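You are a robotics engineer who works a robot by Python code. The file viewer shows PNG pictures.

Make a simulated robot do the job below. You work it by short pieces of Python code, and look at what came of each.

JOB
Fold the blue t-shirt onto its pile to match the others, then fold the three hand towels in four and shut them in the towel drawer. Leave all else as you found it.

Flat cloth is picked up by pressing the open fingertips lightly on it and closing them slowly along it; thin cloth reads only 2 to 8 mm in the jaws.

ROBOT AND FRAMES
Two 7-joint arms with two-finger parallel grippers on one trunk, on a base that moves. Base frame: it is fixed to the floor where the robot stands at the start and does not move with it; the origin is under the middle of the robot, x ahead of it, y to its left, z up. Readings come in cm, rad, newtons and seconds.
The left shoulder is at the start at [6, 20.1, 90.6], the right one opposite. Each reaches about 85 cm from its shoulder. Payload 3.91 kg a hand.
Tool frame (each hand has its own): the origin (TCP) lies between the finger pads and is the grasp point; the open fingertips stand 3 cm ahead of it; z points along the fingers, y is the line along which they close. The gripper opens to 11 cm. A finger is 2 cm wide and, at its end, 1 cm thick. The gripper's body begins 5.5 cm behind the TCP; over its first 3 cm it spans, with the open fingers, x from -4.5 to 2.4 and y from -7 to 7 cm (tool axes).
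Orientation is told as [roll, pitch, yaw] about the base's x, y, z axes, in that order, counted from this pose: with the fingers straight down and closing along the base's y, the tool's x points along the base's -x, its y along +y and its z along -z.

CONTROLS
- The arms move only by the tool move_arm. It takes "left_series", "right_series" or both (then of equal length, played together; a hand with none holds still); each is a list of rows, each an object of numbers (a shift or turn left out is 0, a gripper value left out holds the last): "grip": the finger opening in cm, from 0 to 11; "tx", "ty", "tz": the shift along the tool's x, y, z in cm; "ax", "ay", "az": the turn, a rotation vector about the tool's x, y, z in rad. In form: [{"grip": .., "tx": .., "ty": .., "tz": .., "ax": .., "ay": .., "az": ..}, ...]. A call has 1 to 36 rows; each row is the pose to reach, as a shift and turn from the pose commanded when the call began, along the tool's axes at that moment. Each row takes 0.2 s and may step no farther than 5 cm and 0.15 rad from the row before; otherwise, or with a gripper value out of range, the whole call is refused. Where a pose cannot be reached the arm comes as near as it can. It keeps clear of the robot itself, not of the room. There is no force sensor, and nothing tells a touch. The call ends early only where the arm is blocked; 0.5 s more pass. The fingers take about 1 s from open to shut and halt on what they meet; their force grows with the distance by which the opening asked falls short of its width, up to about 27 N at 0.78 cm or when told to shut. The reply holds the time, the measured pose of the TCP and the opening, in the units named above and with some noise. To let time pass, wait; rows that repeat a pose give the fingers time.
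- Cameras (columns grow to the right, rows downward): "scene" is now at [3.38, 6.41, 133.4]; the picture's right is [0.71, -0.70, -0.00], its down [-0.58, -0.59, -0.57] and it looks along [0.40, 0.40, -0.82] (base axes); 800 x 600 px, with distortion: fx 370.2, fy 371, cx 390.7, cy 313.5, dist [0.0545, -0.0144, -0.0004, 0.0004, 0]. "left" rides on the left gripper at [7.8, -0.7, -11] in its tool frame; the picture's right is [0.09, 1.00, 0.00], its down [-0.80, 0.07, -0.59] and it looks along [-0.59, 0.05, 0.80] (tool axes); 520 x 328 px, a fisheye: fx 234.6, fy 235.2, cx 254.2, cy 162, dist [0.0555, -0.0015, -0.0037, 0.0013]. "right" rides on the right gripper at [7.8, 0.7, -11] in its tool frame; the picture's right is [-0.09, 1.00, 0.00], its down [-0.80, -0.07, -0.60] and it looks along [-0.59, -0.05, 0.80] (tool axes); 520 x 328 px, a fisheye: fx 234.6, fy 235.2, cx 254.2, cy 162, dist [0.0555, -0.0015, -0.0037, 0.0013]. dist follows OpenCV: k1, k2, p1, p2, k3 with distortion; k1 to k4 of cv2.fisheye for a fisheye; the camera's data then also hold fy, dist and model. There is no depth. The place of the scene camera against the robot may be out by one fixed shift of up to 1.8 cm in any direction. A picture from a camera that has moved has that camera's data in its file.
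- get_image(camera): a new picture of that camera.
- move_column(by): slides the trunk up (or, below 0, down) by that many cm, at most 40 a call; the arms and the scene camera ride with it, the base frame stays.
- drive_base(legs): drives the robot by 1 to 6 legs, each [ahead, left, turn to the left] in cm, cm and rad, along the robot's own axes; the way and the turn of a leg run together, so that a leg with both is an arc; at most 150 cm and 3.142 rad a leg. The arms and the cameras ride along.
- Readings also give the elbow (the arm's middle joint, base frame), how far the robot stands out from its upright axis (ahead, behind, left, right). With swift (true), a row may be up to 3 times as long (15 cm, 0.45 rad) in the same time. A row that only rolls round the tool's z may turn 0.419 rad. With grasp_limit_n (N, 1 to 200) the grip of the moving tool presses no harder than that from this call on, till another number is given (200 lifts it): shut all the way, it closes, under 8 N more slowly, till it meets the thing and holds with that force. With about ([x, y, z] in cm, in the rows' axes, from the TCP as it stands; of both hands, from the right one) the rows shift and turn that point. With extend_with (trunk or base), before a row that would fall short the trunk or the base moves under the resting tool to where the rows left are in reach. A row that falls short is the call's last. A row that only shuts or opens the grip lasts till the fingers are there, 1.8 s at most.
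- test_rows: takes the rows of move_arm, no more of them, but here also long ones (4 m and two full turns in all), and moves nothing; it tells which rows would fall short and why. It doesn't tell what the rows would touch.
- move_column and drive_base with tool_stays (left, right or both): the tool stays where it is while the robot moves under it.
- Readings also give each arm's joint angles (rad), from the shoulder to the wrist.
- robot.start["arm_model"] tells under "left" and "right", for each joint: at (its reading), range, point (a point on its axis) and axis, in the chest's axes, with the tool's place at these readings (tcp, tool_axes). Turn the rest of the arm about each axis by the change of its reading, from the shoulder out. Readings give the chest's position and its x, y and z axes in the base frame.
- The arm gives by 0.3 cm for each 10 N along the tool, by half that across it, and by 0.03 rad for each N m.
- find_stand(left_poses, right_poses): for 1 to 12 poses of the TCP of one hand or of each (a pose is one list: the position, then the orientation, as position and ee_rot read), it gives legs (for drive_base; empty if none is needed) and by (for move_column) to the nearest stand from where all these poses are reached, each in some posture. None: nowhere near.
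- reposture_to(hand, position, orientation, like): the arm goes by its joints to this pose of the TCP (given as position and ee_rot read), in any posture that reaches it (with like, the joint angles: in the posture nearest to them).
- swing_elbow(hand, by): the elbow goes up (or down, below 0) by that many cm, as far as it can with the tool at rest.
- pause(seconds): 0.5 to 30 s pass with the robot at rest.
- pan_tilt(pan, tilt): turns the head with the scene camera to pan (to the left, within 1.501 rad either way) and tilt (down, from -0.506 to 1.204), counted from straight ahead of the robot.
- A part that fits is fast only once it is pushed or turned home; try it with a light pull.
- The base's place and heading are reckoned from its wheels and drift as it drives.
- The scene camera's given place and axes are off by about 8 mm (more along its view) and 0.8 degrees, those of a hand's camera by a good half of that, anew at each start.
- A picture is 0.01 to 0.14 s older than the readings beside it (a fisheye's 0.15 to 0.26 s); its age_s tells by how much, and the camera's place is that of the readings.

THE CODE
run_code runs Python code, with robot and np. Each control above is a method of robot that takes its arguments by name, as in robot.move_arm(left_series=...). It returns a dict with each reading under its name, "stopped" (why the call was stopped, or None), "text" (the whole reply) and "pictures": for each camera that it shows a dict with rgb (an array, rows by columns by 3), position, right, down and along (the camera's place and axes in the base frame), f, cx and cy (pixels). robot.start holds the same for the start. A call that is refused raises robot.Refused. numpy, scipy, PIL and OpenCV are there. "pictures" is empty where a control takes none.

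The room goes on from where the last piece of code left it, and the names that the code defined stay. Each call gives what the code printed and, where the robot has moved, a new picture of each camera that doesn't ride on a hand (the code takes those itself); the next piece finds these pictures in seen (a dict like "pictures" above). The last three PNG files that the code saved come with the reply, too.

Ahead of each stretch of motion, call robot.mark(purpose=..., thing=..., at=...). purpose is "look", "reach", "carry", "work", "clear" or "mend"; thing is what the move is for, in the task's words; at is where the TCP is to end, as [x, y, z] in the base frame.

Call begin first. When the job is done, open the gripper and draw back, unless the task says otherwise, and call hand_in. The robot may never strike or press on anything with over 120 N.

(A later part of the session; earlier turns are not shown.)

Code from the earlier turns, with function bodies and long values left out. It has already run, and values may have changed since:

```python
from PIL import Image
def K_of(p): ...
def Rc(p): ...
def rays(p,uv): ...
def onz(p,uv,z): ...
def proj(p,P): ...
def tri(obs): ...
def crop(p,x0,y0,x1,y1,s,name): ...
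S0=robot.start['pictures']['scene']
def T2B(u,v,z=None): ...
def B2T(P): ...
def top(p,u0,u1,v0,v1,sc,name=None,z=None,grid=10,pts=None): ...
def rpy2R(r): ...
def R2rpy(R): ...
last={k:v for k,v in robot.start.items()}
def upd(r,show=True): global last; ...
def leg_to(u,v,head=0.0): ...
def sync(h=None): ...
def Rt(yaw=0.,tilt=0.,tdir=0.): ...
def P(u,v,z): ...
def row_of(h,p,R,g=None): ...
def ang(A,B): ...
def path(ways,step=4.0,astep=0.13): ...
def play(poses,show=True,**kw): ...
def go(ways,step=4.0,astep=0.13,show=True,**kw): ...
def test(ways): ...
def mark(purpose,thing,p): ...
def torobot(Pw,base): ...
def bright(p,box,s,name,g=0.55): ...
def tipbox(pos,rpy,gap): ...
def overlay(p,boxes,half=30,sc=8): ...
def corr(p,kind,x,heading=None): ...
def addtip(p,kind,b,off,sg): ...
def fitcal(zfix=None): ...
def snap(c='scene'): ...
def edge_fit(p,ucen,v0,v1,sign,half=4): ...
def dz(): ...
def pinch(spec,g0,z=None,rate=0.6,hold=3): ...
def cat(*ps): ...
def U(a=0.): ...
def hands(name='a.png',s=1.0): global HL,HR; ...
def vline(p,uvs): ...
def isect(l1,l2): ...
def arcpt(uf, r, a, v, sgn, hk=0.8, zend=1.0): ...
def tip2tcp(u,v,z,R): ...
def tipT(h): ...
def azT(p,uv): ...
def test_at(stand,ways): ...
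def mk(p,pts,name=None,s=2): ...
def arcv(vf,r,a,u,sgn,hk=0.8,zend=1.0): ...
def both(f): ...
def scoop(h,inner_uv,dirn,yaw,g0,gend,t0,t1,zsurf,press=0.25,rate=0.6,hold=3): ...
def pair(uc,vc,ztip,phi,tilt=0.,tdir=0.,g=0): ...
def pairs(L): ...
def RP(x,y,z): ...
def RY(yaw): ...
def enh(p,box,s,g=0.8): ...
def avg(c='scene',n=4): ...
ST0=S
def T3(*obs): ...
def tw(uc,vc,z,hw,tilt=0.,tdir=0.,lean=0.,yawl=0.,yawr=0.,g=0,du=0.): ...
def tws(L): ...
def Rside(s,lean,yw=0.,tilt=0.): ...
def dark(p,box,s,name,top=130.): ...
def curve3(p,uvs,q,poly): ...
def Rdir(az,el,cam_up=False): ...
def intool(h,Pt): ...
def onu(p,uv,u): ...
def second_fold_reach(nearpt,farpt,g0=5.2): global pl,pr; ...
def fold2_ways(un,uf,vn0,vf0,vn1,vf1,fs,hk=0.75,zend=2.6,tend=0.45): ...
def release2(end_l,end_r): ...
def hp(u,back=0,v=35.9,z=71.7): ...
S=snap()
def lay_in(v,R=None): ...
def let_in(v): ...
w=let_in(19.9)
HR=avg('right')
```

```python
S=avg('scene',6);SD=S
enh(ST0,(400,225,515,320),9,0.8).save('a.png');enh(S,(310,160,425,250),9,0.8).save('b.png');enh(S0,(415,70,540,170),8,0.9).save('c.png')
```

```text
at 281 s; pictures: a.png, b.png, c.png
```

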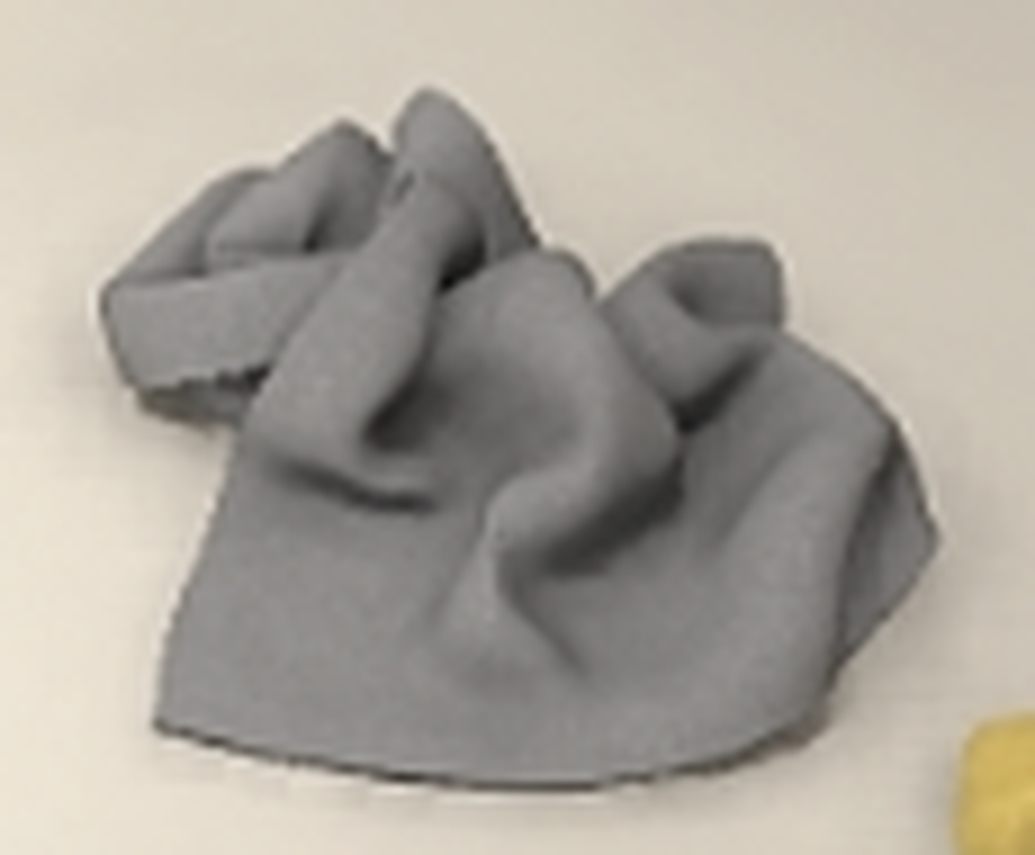

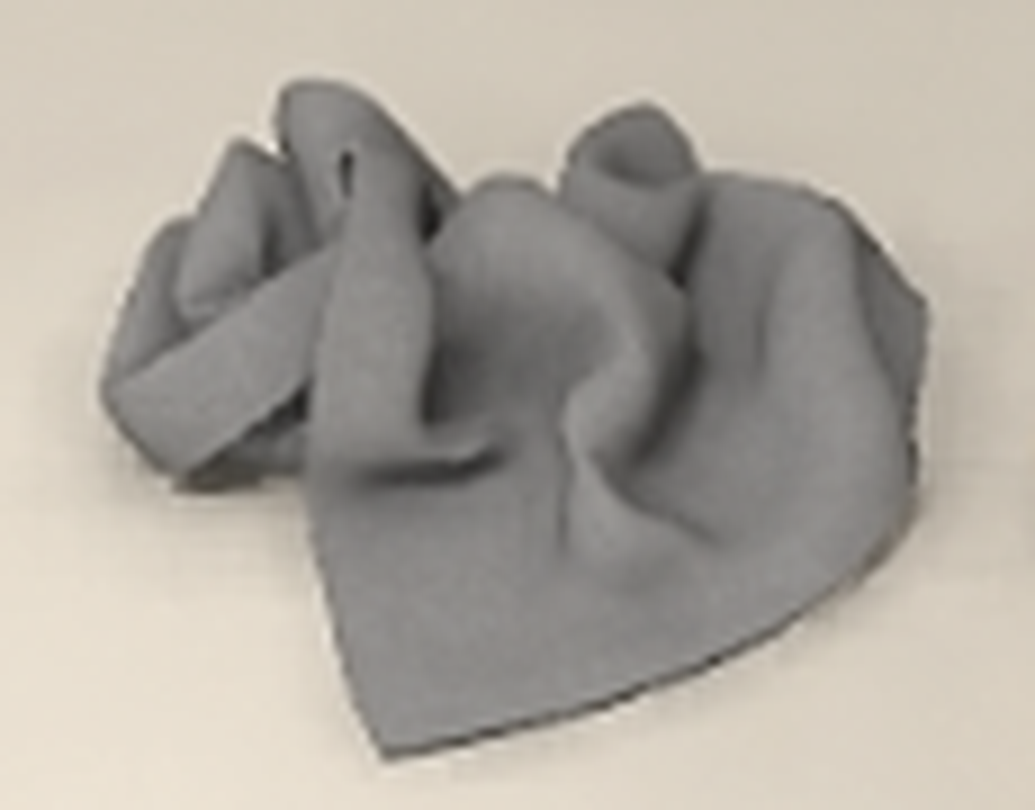

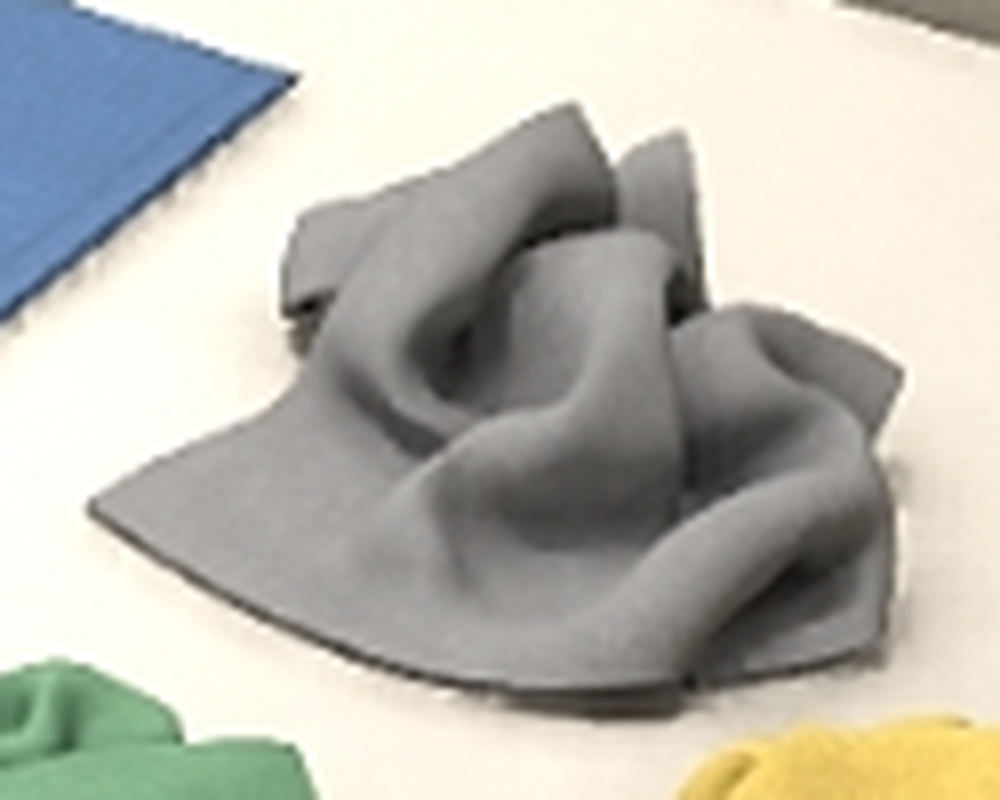

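```python
T3((ST0,(400+937/9,225+540/9)),(SD,(310+926/9,160+300/9)));T3((ST0,(400+157/9,225+722/9)),(SD,(310+385/9,160+753/9)))
mark('reach','the grey hand towel, two corners',P(45,31,94))
go({'right':[(P(-8,24,102),Rt(np.pi/2),4.8)]},step=4.5,show=False)
leg=leg_to(-9,74.5,head=-0.3);print(leg)
r=upd(robot.drive_base(legs=[leg]));sync()
print(B2T(np.r_[last['robot x, y, heading'][:2],0]))
Rr=Rt(np.pi/2+0.7)
r=upd(robot.reposture_to(hand='right',position=[float(x) for x in P(42,28,101)],orientation=[float(x) for x in R2rpy(Rr)],like=[0.3,0.9,0.2,1.3,-0.6,1.0,-2.0]));sync()
w={'left':[(P(40,75,100),Rt(-np.pi/2-0.15),4.8),(P(39,50,92),Rt(-np.pi/2-0.15),4.8)],'right':[(P(44,30,97),Rr,4.8),(P(44.5,31,94),Rr,4.8)]}
print(test(w));go(w,step=4.5)
hands('a.png');S=snap();HR=avg('right');enh(HR,(140,0,380,200),5).save('b.png')
```

```text
[44.9 28.8 82. ] [0.0, 0.0]
[38.7 51.4 81.3] [0.07, 0.07]
[15.487609404973265, -2.436546079256263, -0.205]
t 284.1 stopped None base [19.19, 76.37, -0.134] chest z 114.21
  left T [ 38.   99.6 103. ] rot [-0.    0.   -1.64] gap 5.03 q [ 0.39  0.26 -0.01  1.92 -0.42  0.87 -1.65]
  right T [ -4.5  16.5 102.2] rot [ 0.   -0.    1.53] gap 4.75 q [-0.04  0.58 -1.55  1.89 -2.48 -0.95 -0.23]
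[-9.31258935 74.72281766  0.        ]
t 288.1 stopped None base [19.18, 76.38, -0.134] chest z 114.19
  left T [ 38.   99.6 103.1] rot [-0.    0.   -1.64] gap 5.03 q [ 0.39  0.26 -0.01  1.92 -0.42  0.87 -1.65]
  right T [ 41.9  28.1 101.1] rot [-0.    0.    2.43] gap 4.75 q [ 0.35  0.98  0.55  0.97 -0.83  1.35 -2.36]
every row is in reach
t 291.6 stopped None base [19.18, 76.38, -0.134] chest z 114.05
  left T [38.9 49.8 91.9] rot [ 0.    0.   -1.56] gap 4.83 q [-0.47  1.25  0.1   1.1  -0.48  1.02 -0.61]
  right T [44.5 30.8 94. ] rot [-0.    0.    2.43] gap 4.75 q [ 0.3   1.13  0.51  0.94 -0.86  1.24 -2.3 ]
at 292 s; pictures: scene, a.png, b.png
```

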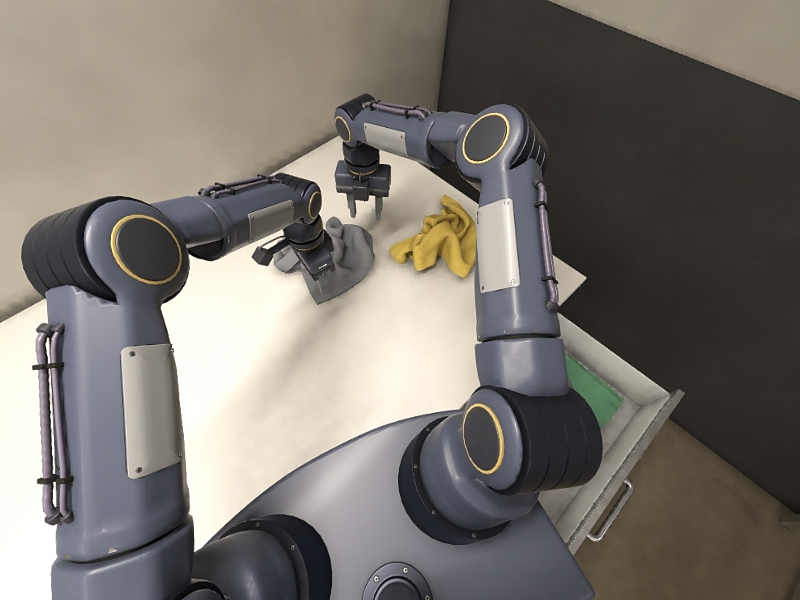

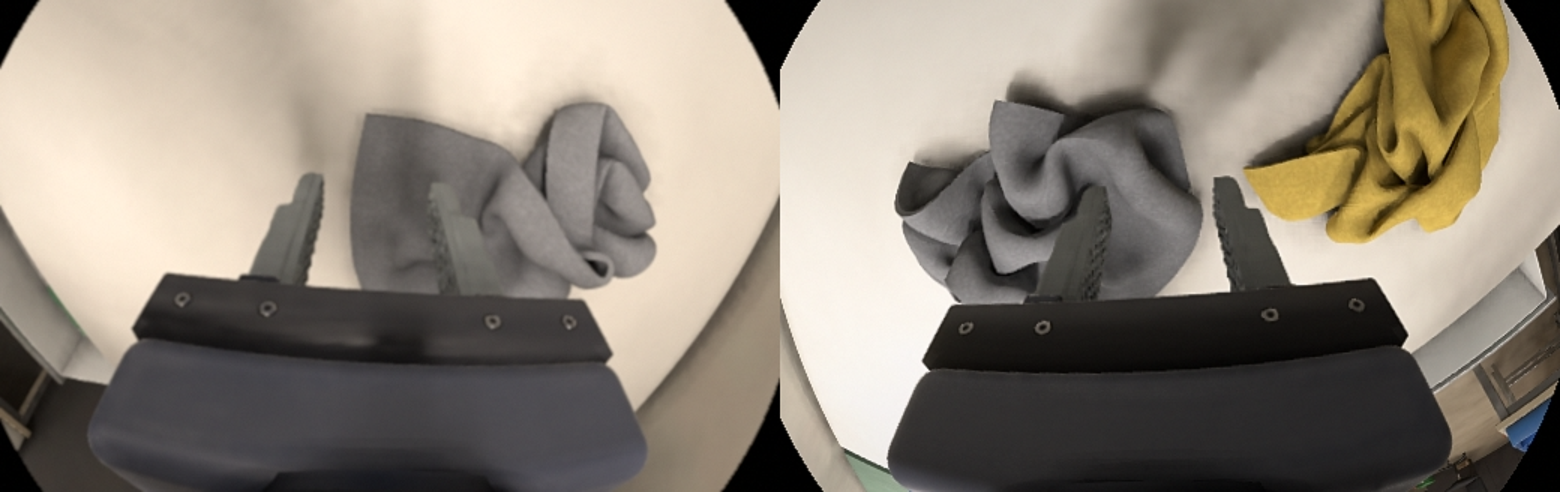

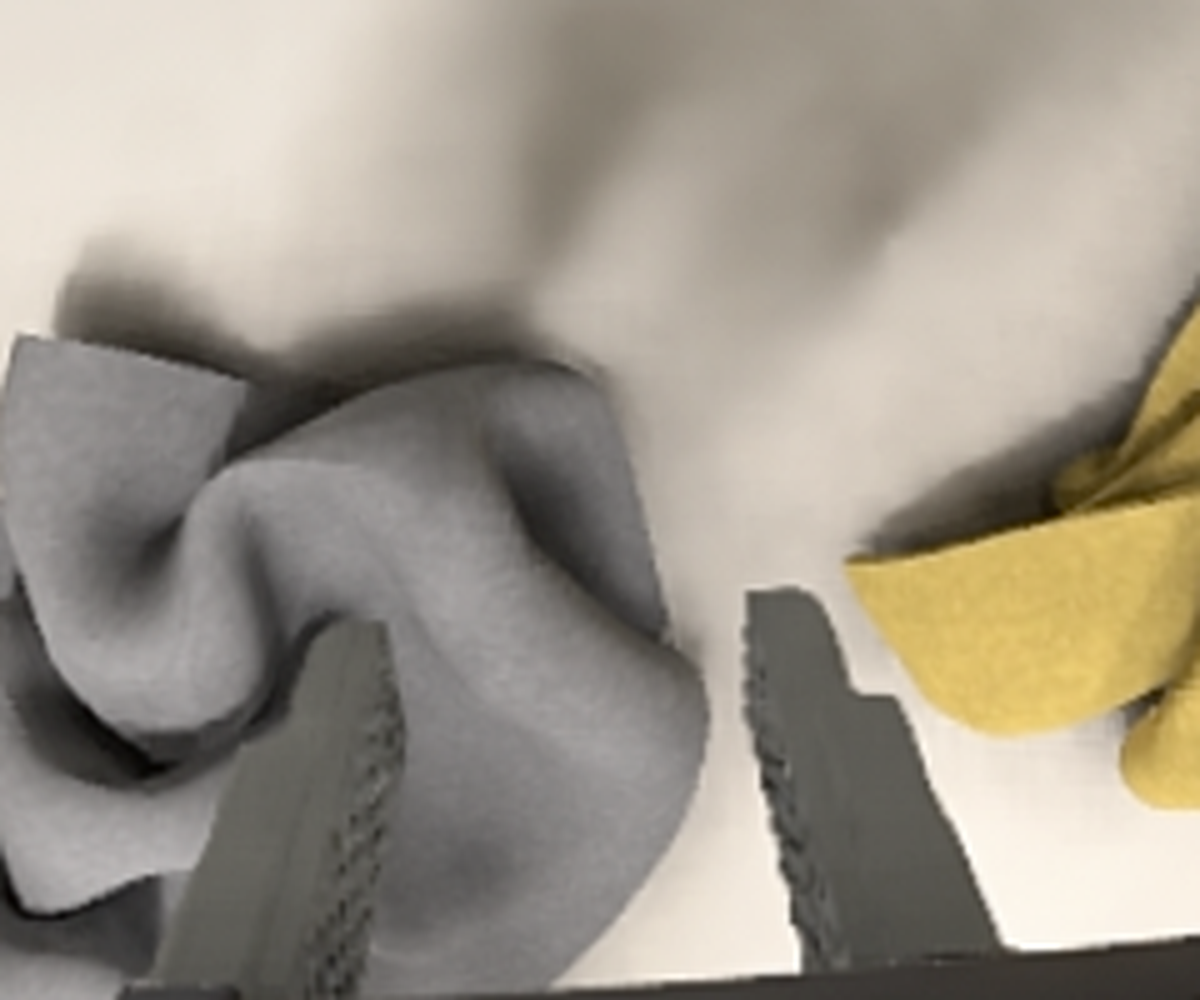

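```python
HR=avg('right',10);S=avg('scene',8)
def stretch(p,box,s,name,lo=40,hi=190):
    a=np.clip((p['rgb'].astype(float)-lo)/(hi-lo),0,1)*255
    Image.fromarray(a.astype(np.uint8)).crop(box).resize((int((box[2]-box[0])*s),int((box[3]-box[1])*s)),Image.LANCZOS).save(name)
stretch(HR,(125,45,295,185),7,'a.png',30,170);stretch(S,(315,205,390,305),10,'b.png',40,170)
for uv in [(260.4,75.6),(240,72),(188,92),(273,127),(144,67.4),(189,76.4)]: print(uv,B2T(onz(HR,[uv],82.3)).round(1),B2T(onz(HR,[uv],85)).round(1))
```

```text
(260.4, 75.6) [[44.9 29.1 82.3]] [[45.4 28.5 85. ]]
(240, 72) [[46.7 29.9 82.3]] [[47.  29.2 85. ]]
(188, 92) [[50.1 34.6 82.3]] [[49.9 33.3 85. ]]
(273, 127) [[40.5 32.9 82.3]] [[41.5 31.9 85. ]]
(144, 67.4) [[55.3 34.6 82.3]] [[54.5 33.4 85. ]]
(189, 76.4) [[50.7 33.  82.3]] [[50.5 32.  85. ]]
at 292 s; pictures: a.png, b.png
```

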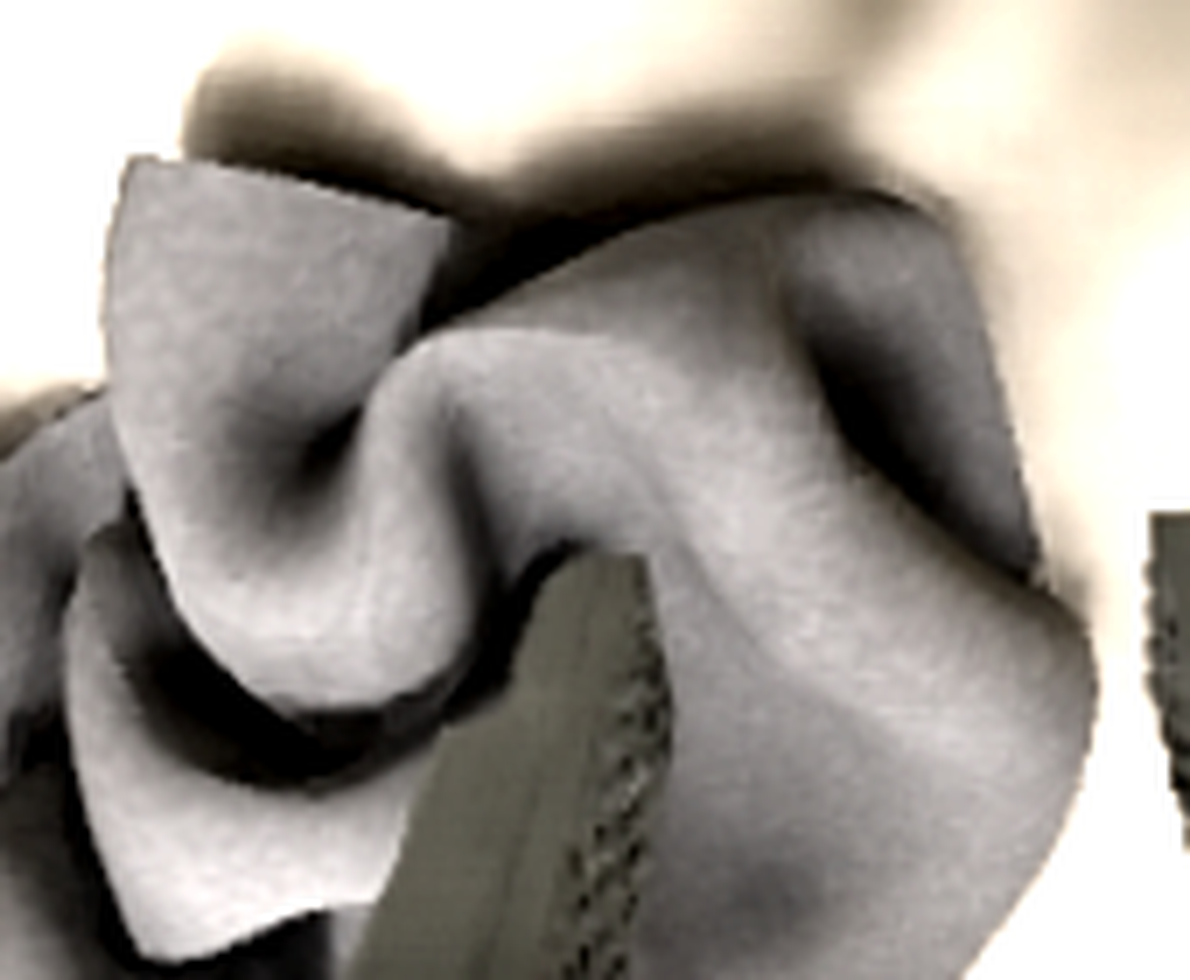

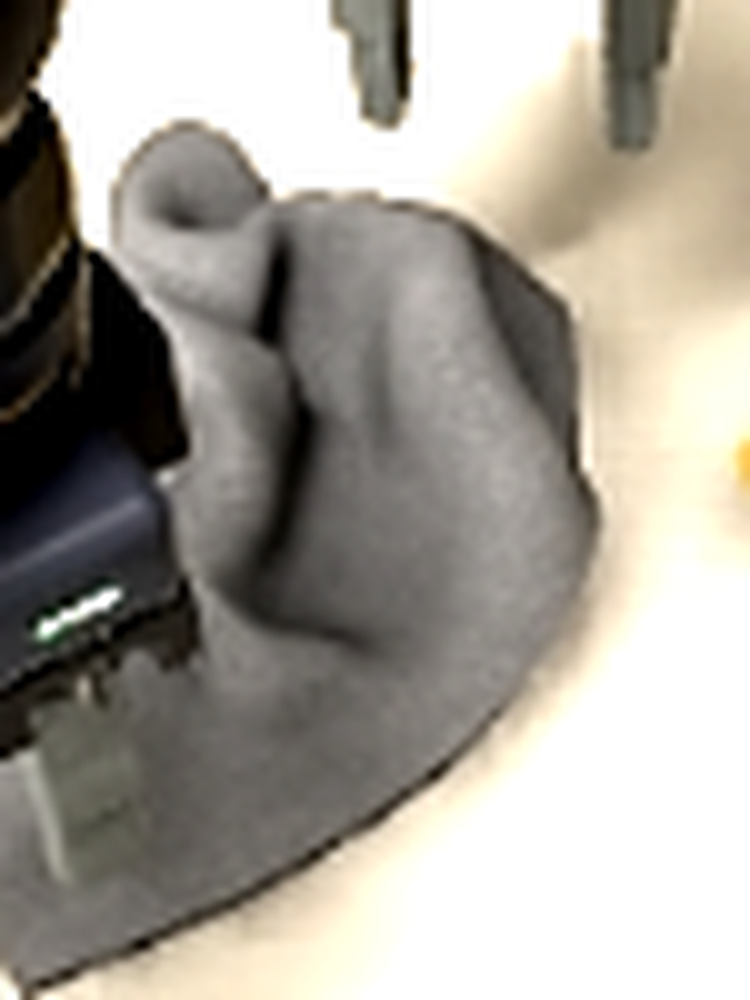

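```python
HL=avg('left');c=B2T(onz(HL,[(244,76),(235,125),(295,83)],82.35));print(c.round(1))
d1=(c[1]-c[0])[:2];d2=(c[2]-c[0])[:2];b=d1/np.linalg.norm(d1)+d2/np.linalg.norm(d2);az=np.arctan2(b[1],b[0]);b/=np.linalg.norm(b);print(az)
sl,pl=scoop('left',c[0,:2]+b*4.8,az,-np.pi/2+az,5.4,0.6,0.05,0.08,82.2)
w={'left':[(sl[0]+[0,0,3.5],sl[1],5.4),(sl[0]+[0,0,1.2],sl[1],5.4),(sl[0],sl[1],5.4)],'right':[(P(36,24,101),Rt(1.9),4),(P(32,23,104),Rt(1.7),4),(P(31,23,105),Rt(1.6),4)]}
print(test(w));mark('reach','the grey hand towel, a corner',sl[0])
go(w,step=[3,2,0.7]);print(dz())
hands('a.png')
play({'left':pl})
hands('b.png')
```

```text
[[38.2 51.8 82.4]
 [36.9 47.  82.4]
 [42.8 50.9 82.4]]
-1.0147949372280047
every row is in reach
t 294.7 stopped None base [19.18, 76.38, -0.134] chest z 114.09
  left T [39.3 50.1 85.2] rot [ 0.05  0.   -2.42] gap 5.42 q [-0.36  1.37  0.22  1.13 -0.7   0.88 -1.36]
  right T [ 31.1  22.8 104.9] rot [ 0.   -0.    1.76] gap 4.0 q [ 0.55  0.67  0.5   1.31 -0.69  1.25 -1.83]
{'left': np.float64(0.03), 'right': np.float64(-0.06)}
t 297.3 stopped None base [19.18, 76.38, -0.134] chest z 114.09
  left T [40.4 48.2 85.3] rot [ 0.08  0.   -2.42] gap 0.59 q [-0.37  1.42  0.23  1.02 -0.7   0.91 -1.39]
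  right T [ 31.1  22.8 104.9] rot [ 0.   -0.    1.76] gap 4.0 q [ 0.55  0.67  0.5   1.3  -0.69  1.25 -1.83]
at 297 s; pictures: scene, a.png, b.png
```

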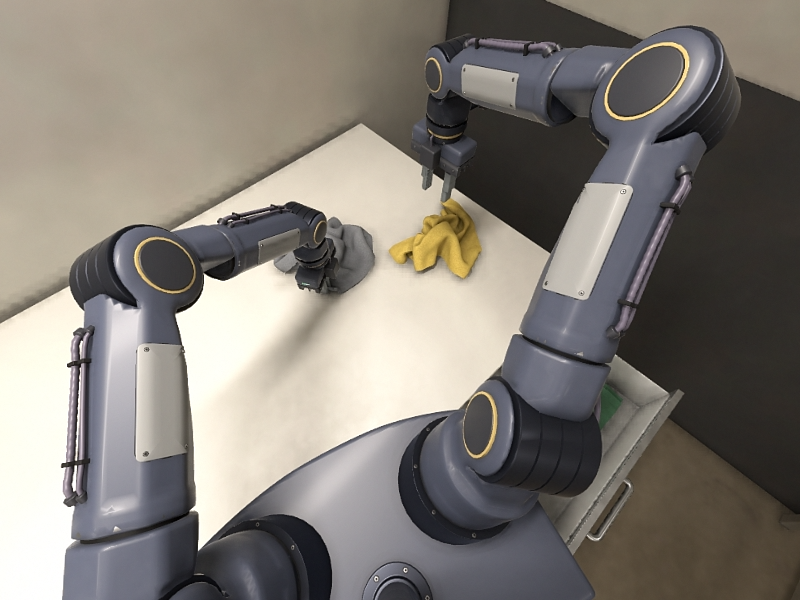

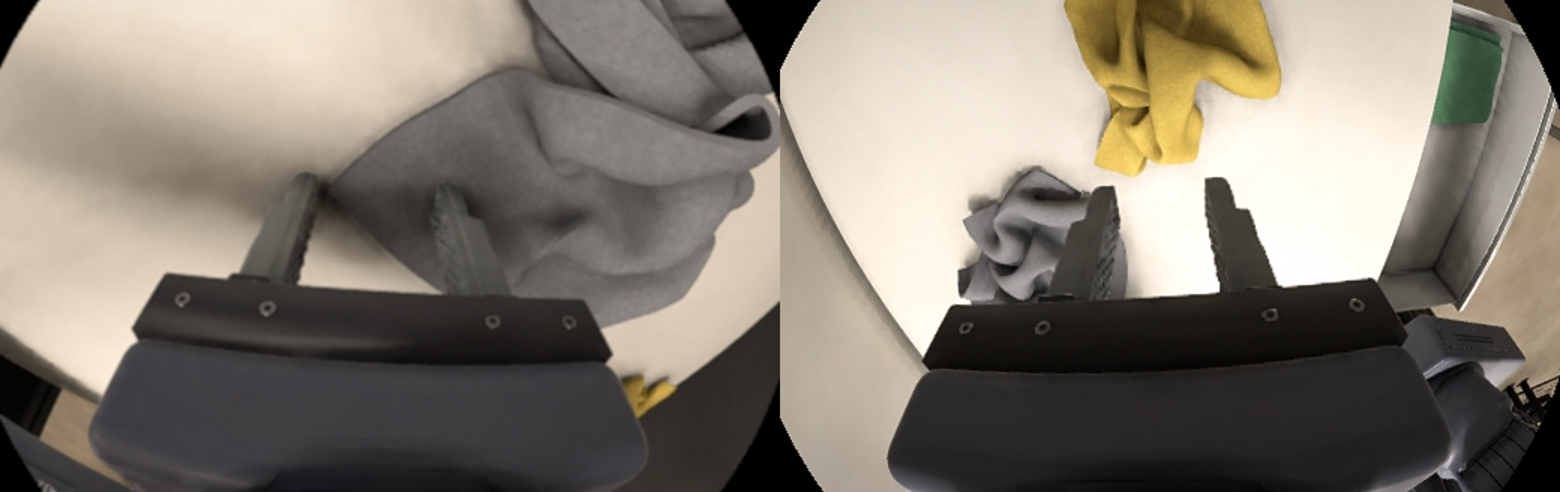

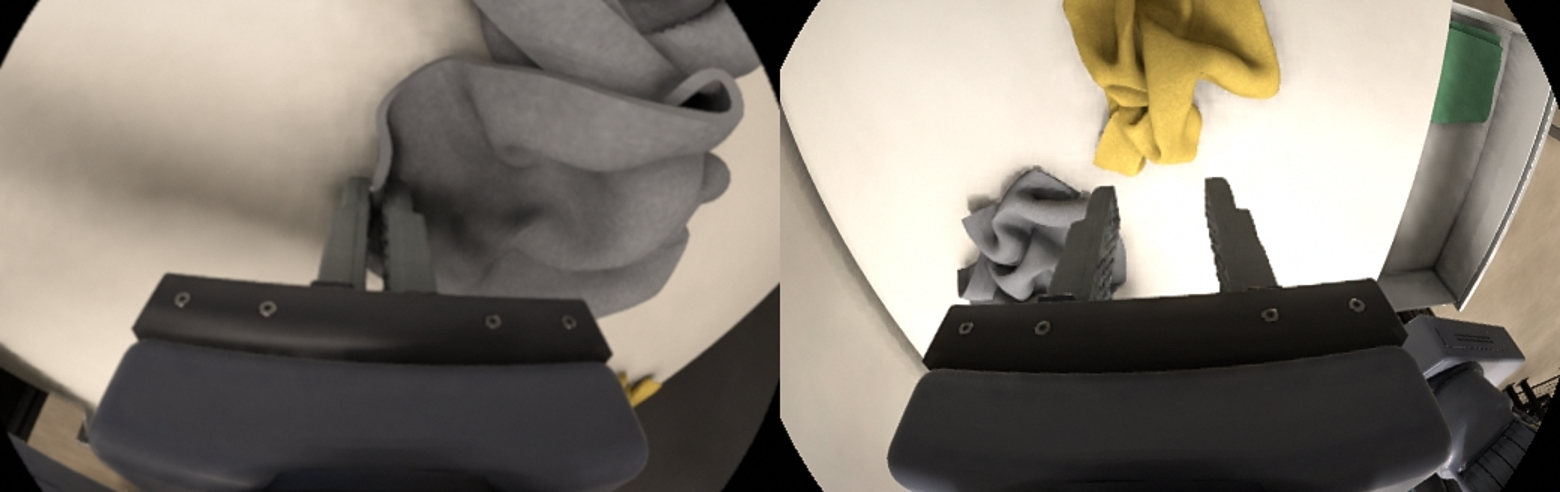

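```python
yl=-np.pi/2+az
Rr=Rdir(np.pi/2-0.3,0.0)
w={'left':[(P(42,49,100),Rt(yl),0),(P(40,54,120),Rt(yl+0.2,0.1,-0.3),0),(tip2tcp(32,66,139,Rt(-2.0,0.25,-0.3)),Rt(-2.0,0.25,-0.3),0)],
   'right':[(P(30,24,107),Rside(-1,0.4,yw=-0.1),4),(P(28,30,111),Rside(-1,0.9,yw=-0.2),4),(tip2tcp(27,45,114,Rr),Rr,4)]}
print(test(w));mark('work','spread the grey hand towel',w['left'][-1][0])
go(w,step=[3,3,2.2])
upd(robot.pan_tilt(pan=-0.1,tilt=0.95),False)
upd(robot.pause(seconds=2),False)
S=snap();hands('a.png');dark(S,(200,60,460,420),3,'b.png',170)
```

```text
every row is in reach
t 303.8 stopped None base [19.18, 76.38, -0.134] chest z 114.13
  left T [ 31.   66.1 141.7] rot [ 0.24  0.03 -1.83] gap 0.62 q [-0.67  0.41  0.26  0.91 -0.55  1.91 -1.  ]
  right T [ 26.1  42.1 113.9] rot [ 0.81 -1.57  0.63] gap 4.0 q [ 1.14  0.83  0.98  1.71  0.52  1.3  -2.04]
at 308 s; pictures: scene, a.png, b.png
```

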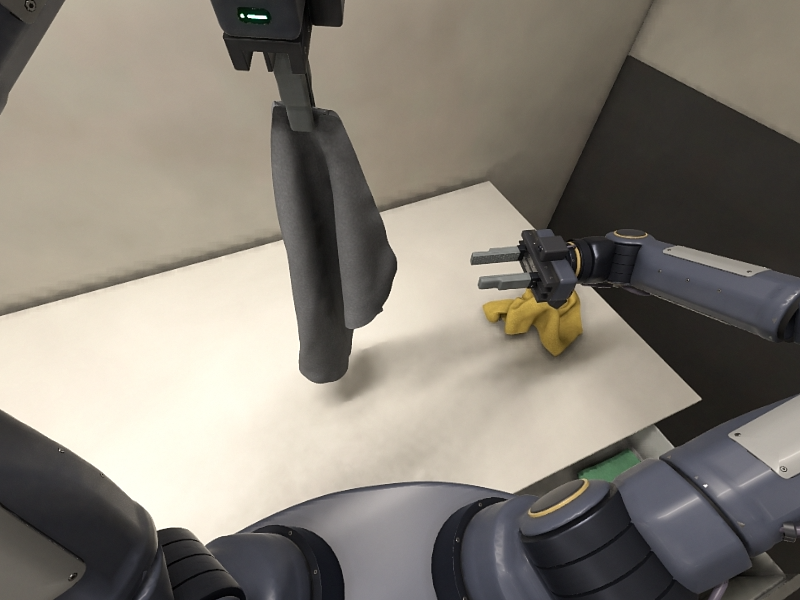

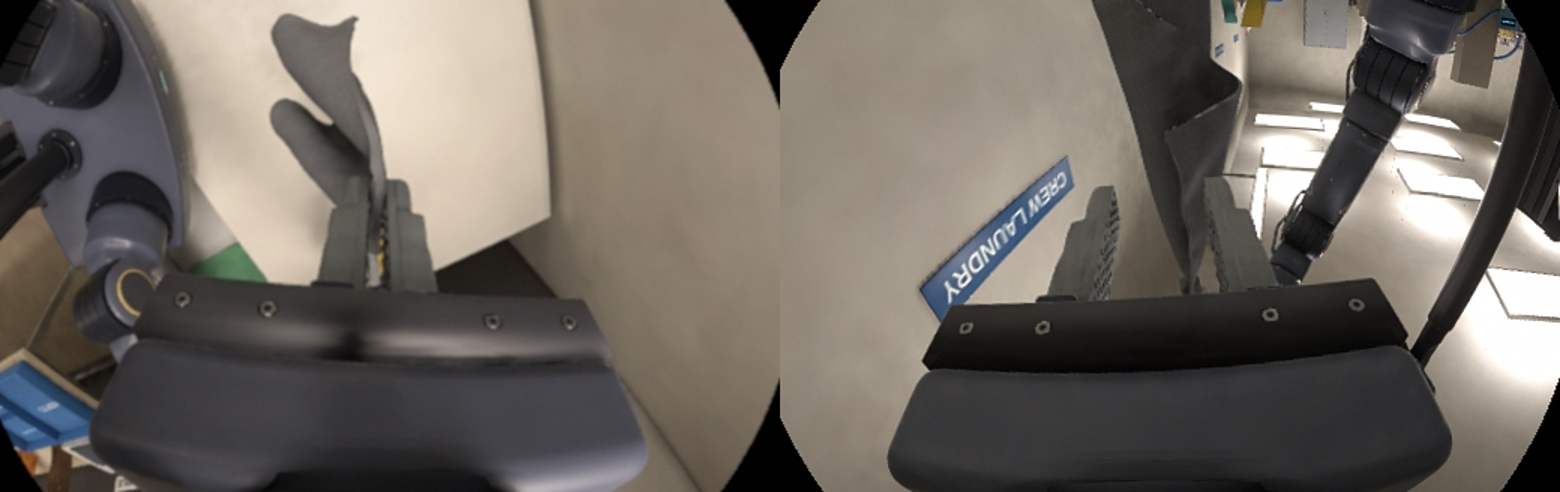

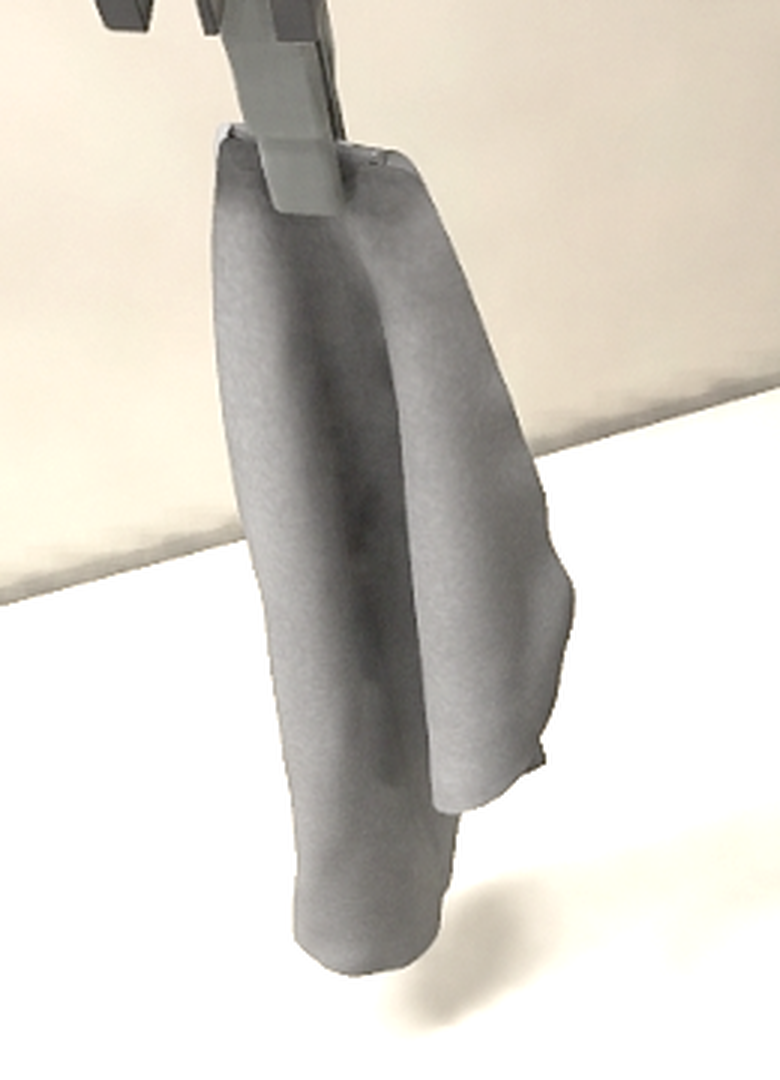

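```python
S=snap();HR=snap('right');dark(HR,(200,0,330,200),5.5,'a.png',110);dark(S,(335,200,415,340),8,'b.png',120)
print(proj(S,HR['position']+np.outer([20,24,28,32,36],rays(HR,(257,86.5))[0])).round(1),B2T(HR['position']+np.outer([20,24,28,32,36],rays(HR,(257,86.5))[0])).round(1))
```

```text
[[440.9 282. ]
 [417.3 278.6]
 [392.7 275.1]
 [367.  271.4]
 [340.1 267.6]] [[ 28.1  49.9 112.2]
 [ 29.3  53.5 113.4]
 [ 30.5  57.2 114.7]
 [ 31.6  60.8 115.9]
 [ 32.8  64.4 117.1]]
at 310 s; pictures: a.png, b.png
```

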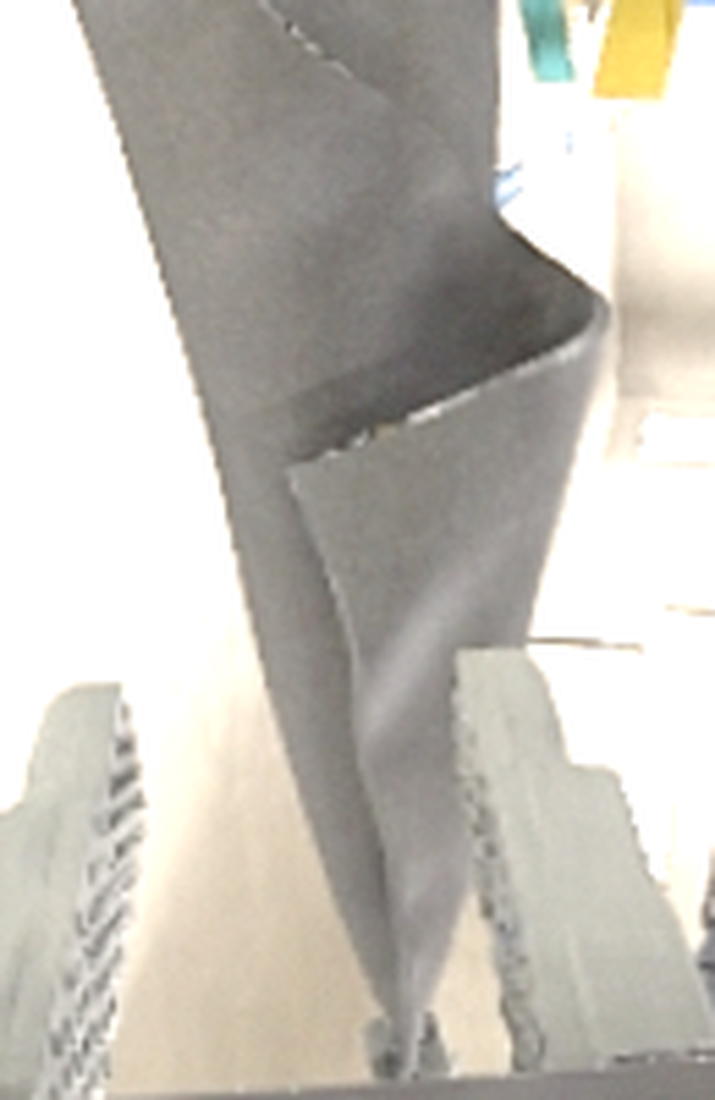

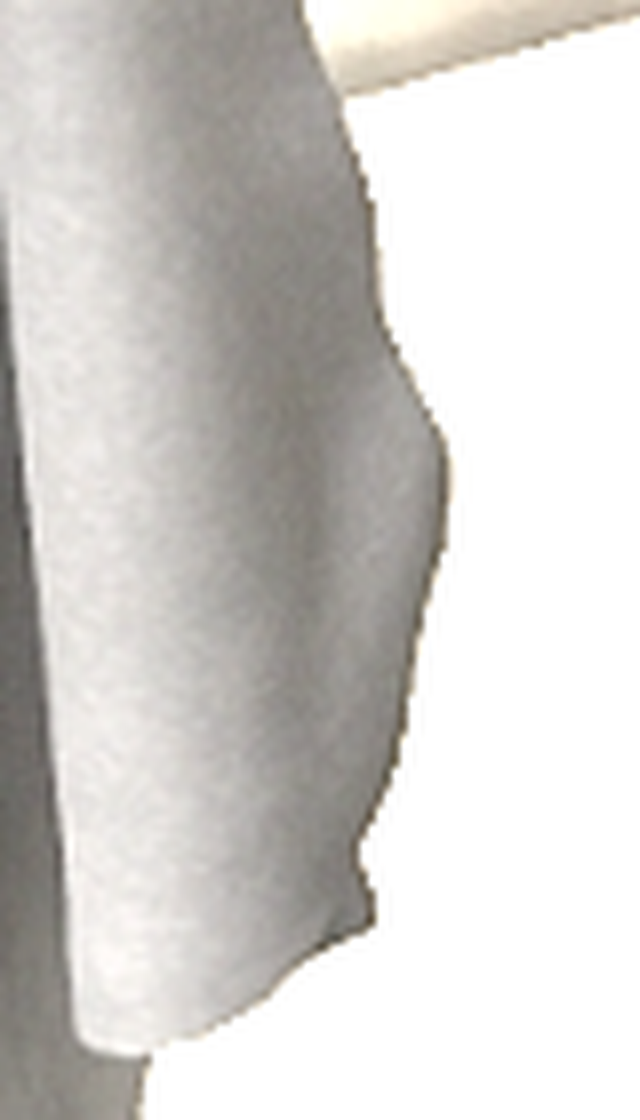

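```python
curve3(HR,[(310,56),(304,63),(290,70),(275,76),(262,81.5),(253,85)],S,[(346,331),(356,330),(368,323),(374,318),(381.5,315),(380,306),(385,292),(389,270)])
for uv in [(253,85),(265,133)]:
    Xs=HR['position']+np.outer([27,29,31,33],rays(HR,uv)[0]);print(proj(S,Xs).round(0).tolist(),B2T(Xs).round(1).tolist())
```

```text
(310, 56) [ 25.   64.6 112.6] 0.2
(304, 63) [ 25.5  61.8 112.9] 0.0
(290, 70) [ 27.1  60.5 113.5] 0.2
(275, 76) [ 28.7  59.1 113.9] 0.3
(262, 81.5) [ 30.1  58.2 114.4] 0.1
(253, 85) [ 31.1  57.6 114.6] 0.2
[[398.0, 275.0], [386.0, 273.0], [373.0, 271.0], [360.0, 269.0]] [[30.6, 56.2, 114.2], [31.2, 58.0, 114.8], [31.8, 59.8, 115.4], [32.5, 61.6, 116.0]]
[[415.0, 254.0], [403.0, 250.0], [390.0, 246.0], [377.0, 242.0]] [[29.1, 54.3, 119.3], [29.6, 56.0, 120.2], [30.1, 57.7, 121.2], [30.6, 59.4, 122.2]]
at 310 s; pictures: none, as the robot has not moved
```

```python
Rl=Rt(-2.75,0.25,-0.3);Rr=Rdir(np.radians(110),0.15)
w={'left':[(tip2tcp(32,66,139,Rl),Rl,0)],'right':[(tip2tcp(29.3,52,114.3,Rr),Rr,3.2)]}
print(test(w));mark('reach','the grey hand towel, second corner',P(26,61,115))
go(w,step=0.8,astep=0.055)
upd(robot.pause(seconds=2),False)
S=snap();HR=snap('right');HL=snap('left')
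dark(HR,(170,10,350,200),5.5,'a.png',110);dark(S,(290,200,470,380),6,'b.png',130);dark(HL,(150,0,330,190),5,'c.png',200)
```

```text
every row is in reach
t 312.8 stopped None base [19.18, 76.38, -0.134] chest z 114.17
  left T [ 31.3  66.3 141.8] rot [ 0.17  0.19 -2.57] gap 0.62 q [-0.6   0.41  0.37  0.92 -0.59  1.92 -1.72]
  right T [ 30.3  49.1 113.8] rot [ 3.12 -1.42 -1.04] gap 3.18 q [ 0.66  1.18  0.93  1.29  0.37  1.77 -1.84]
at 315 s; pictures: scene, a.png, b.png, c.png
```

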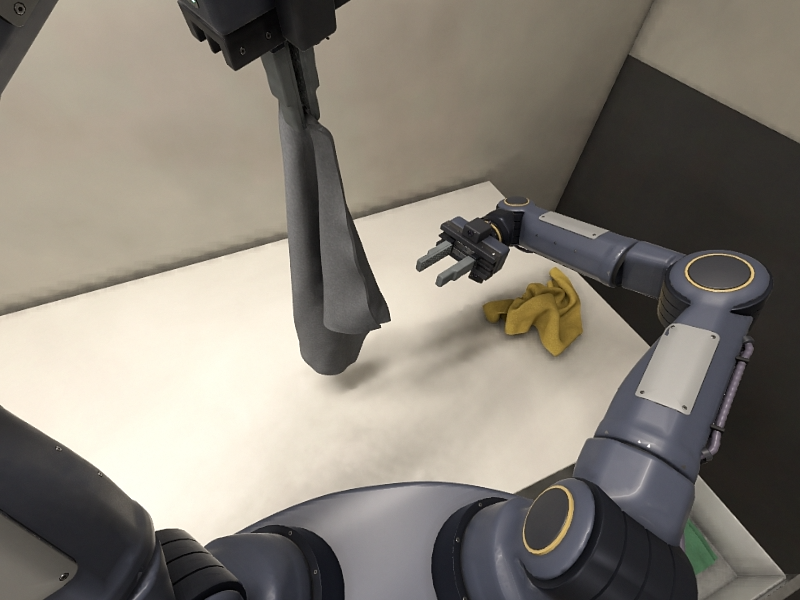

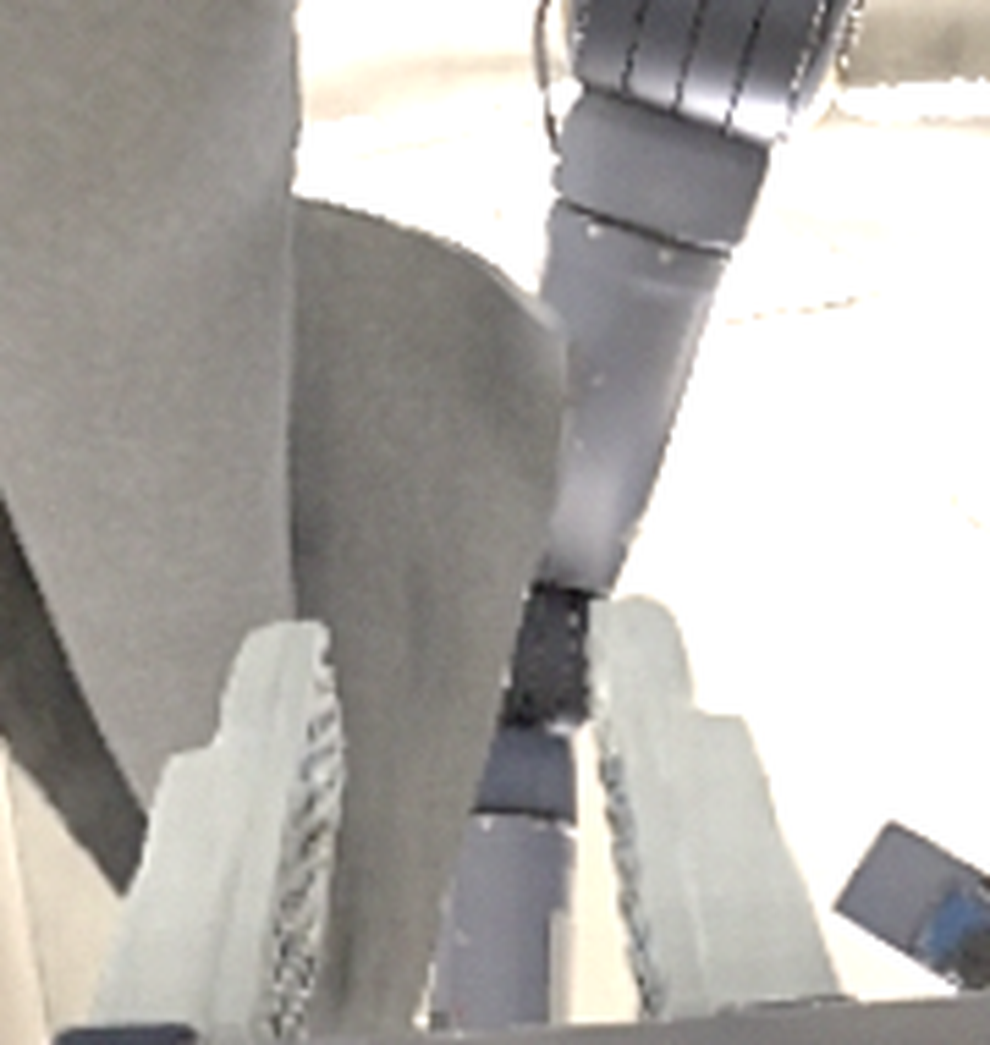

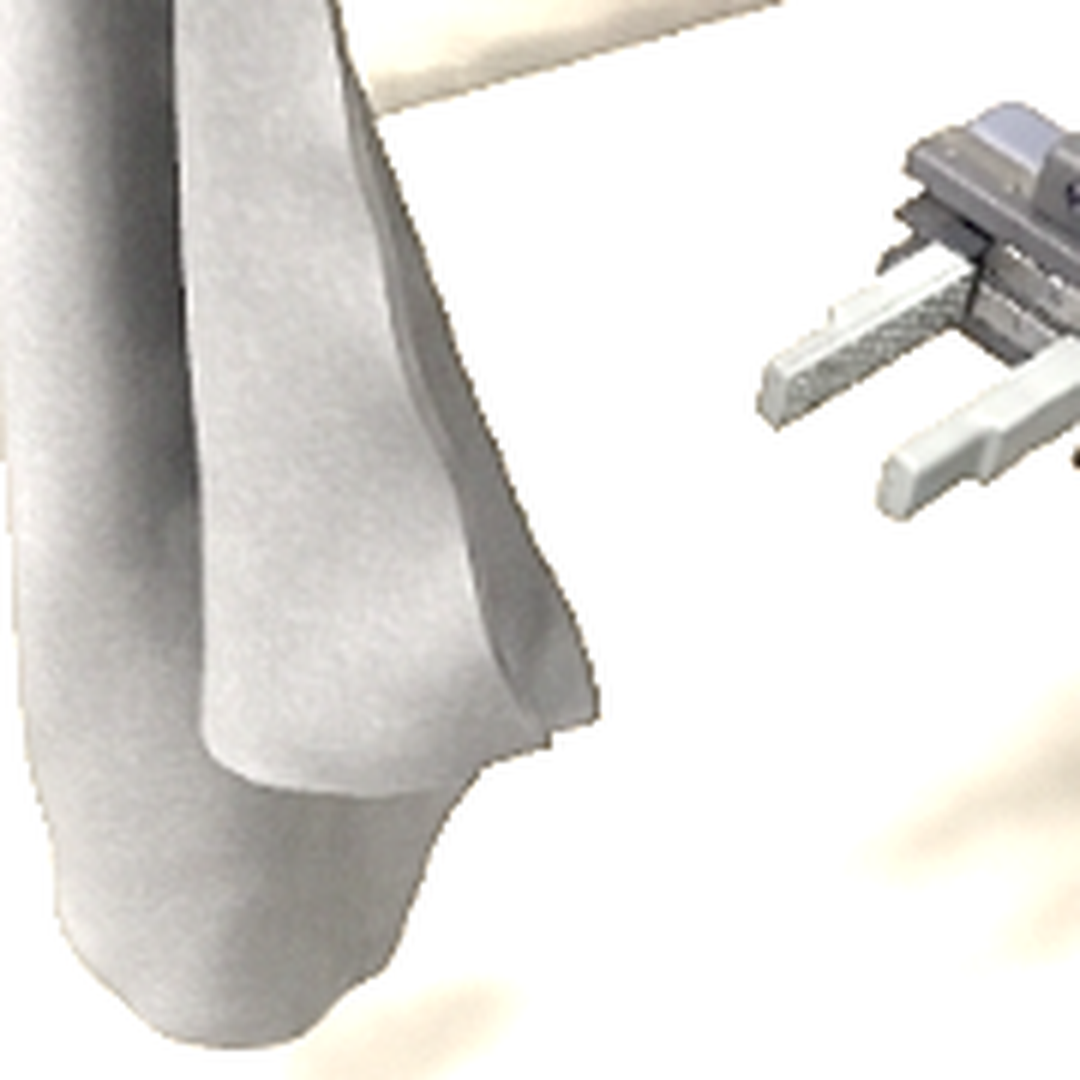

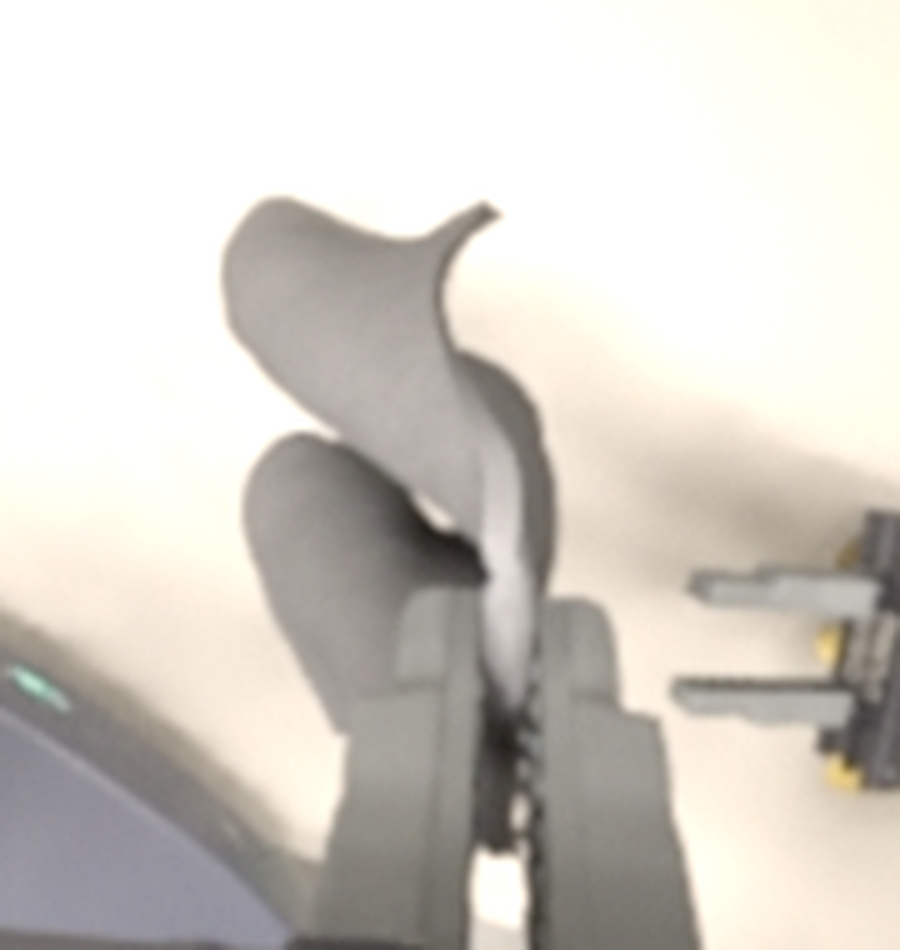

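```python
S=snap();HR=snap('right')
dark(HR,(200,20,310,190),6.5,'a.png',110);dark(S,(315,240,405,345),10,'b.png',130)
```

```text
at 317 s; pictures: a.png, b.png
```

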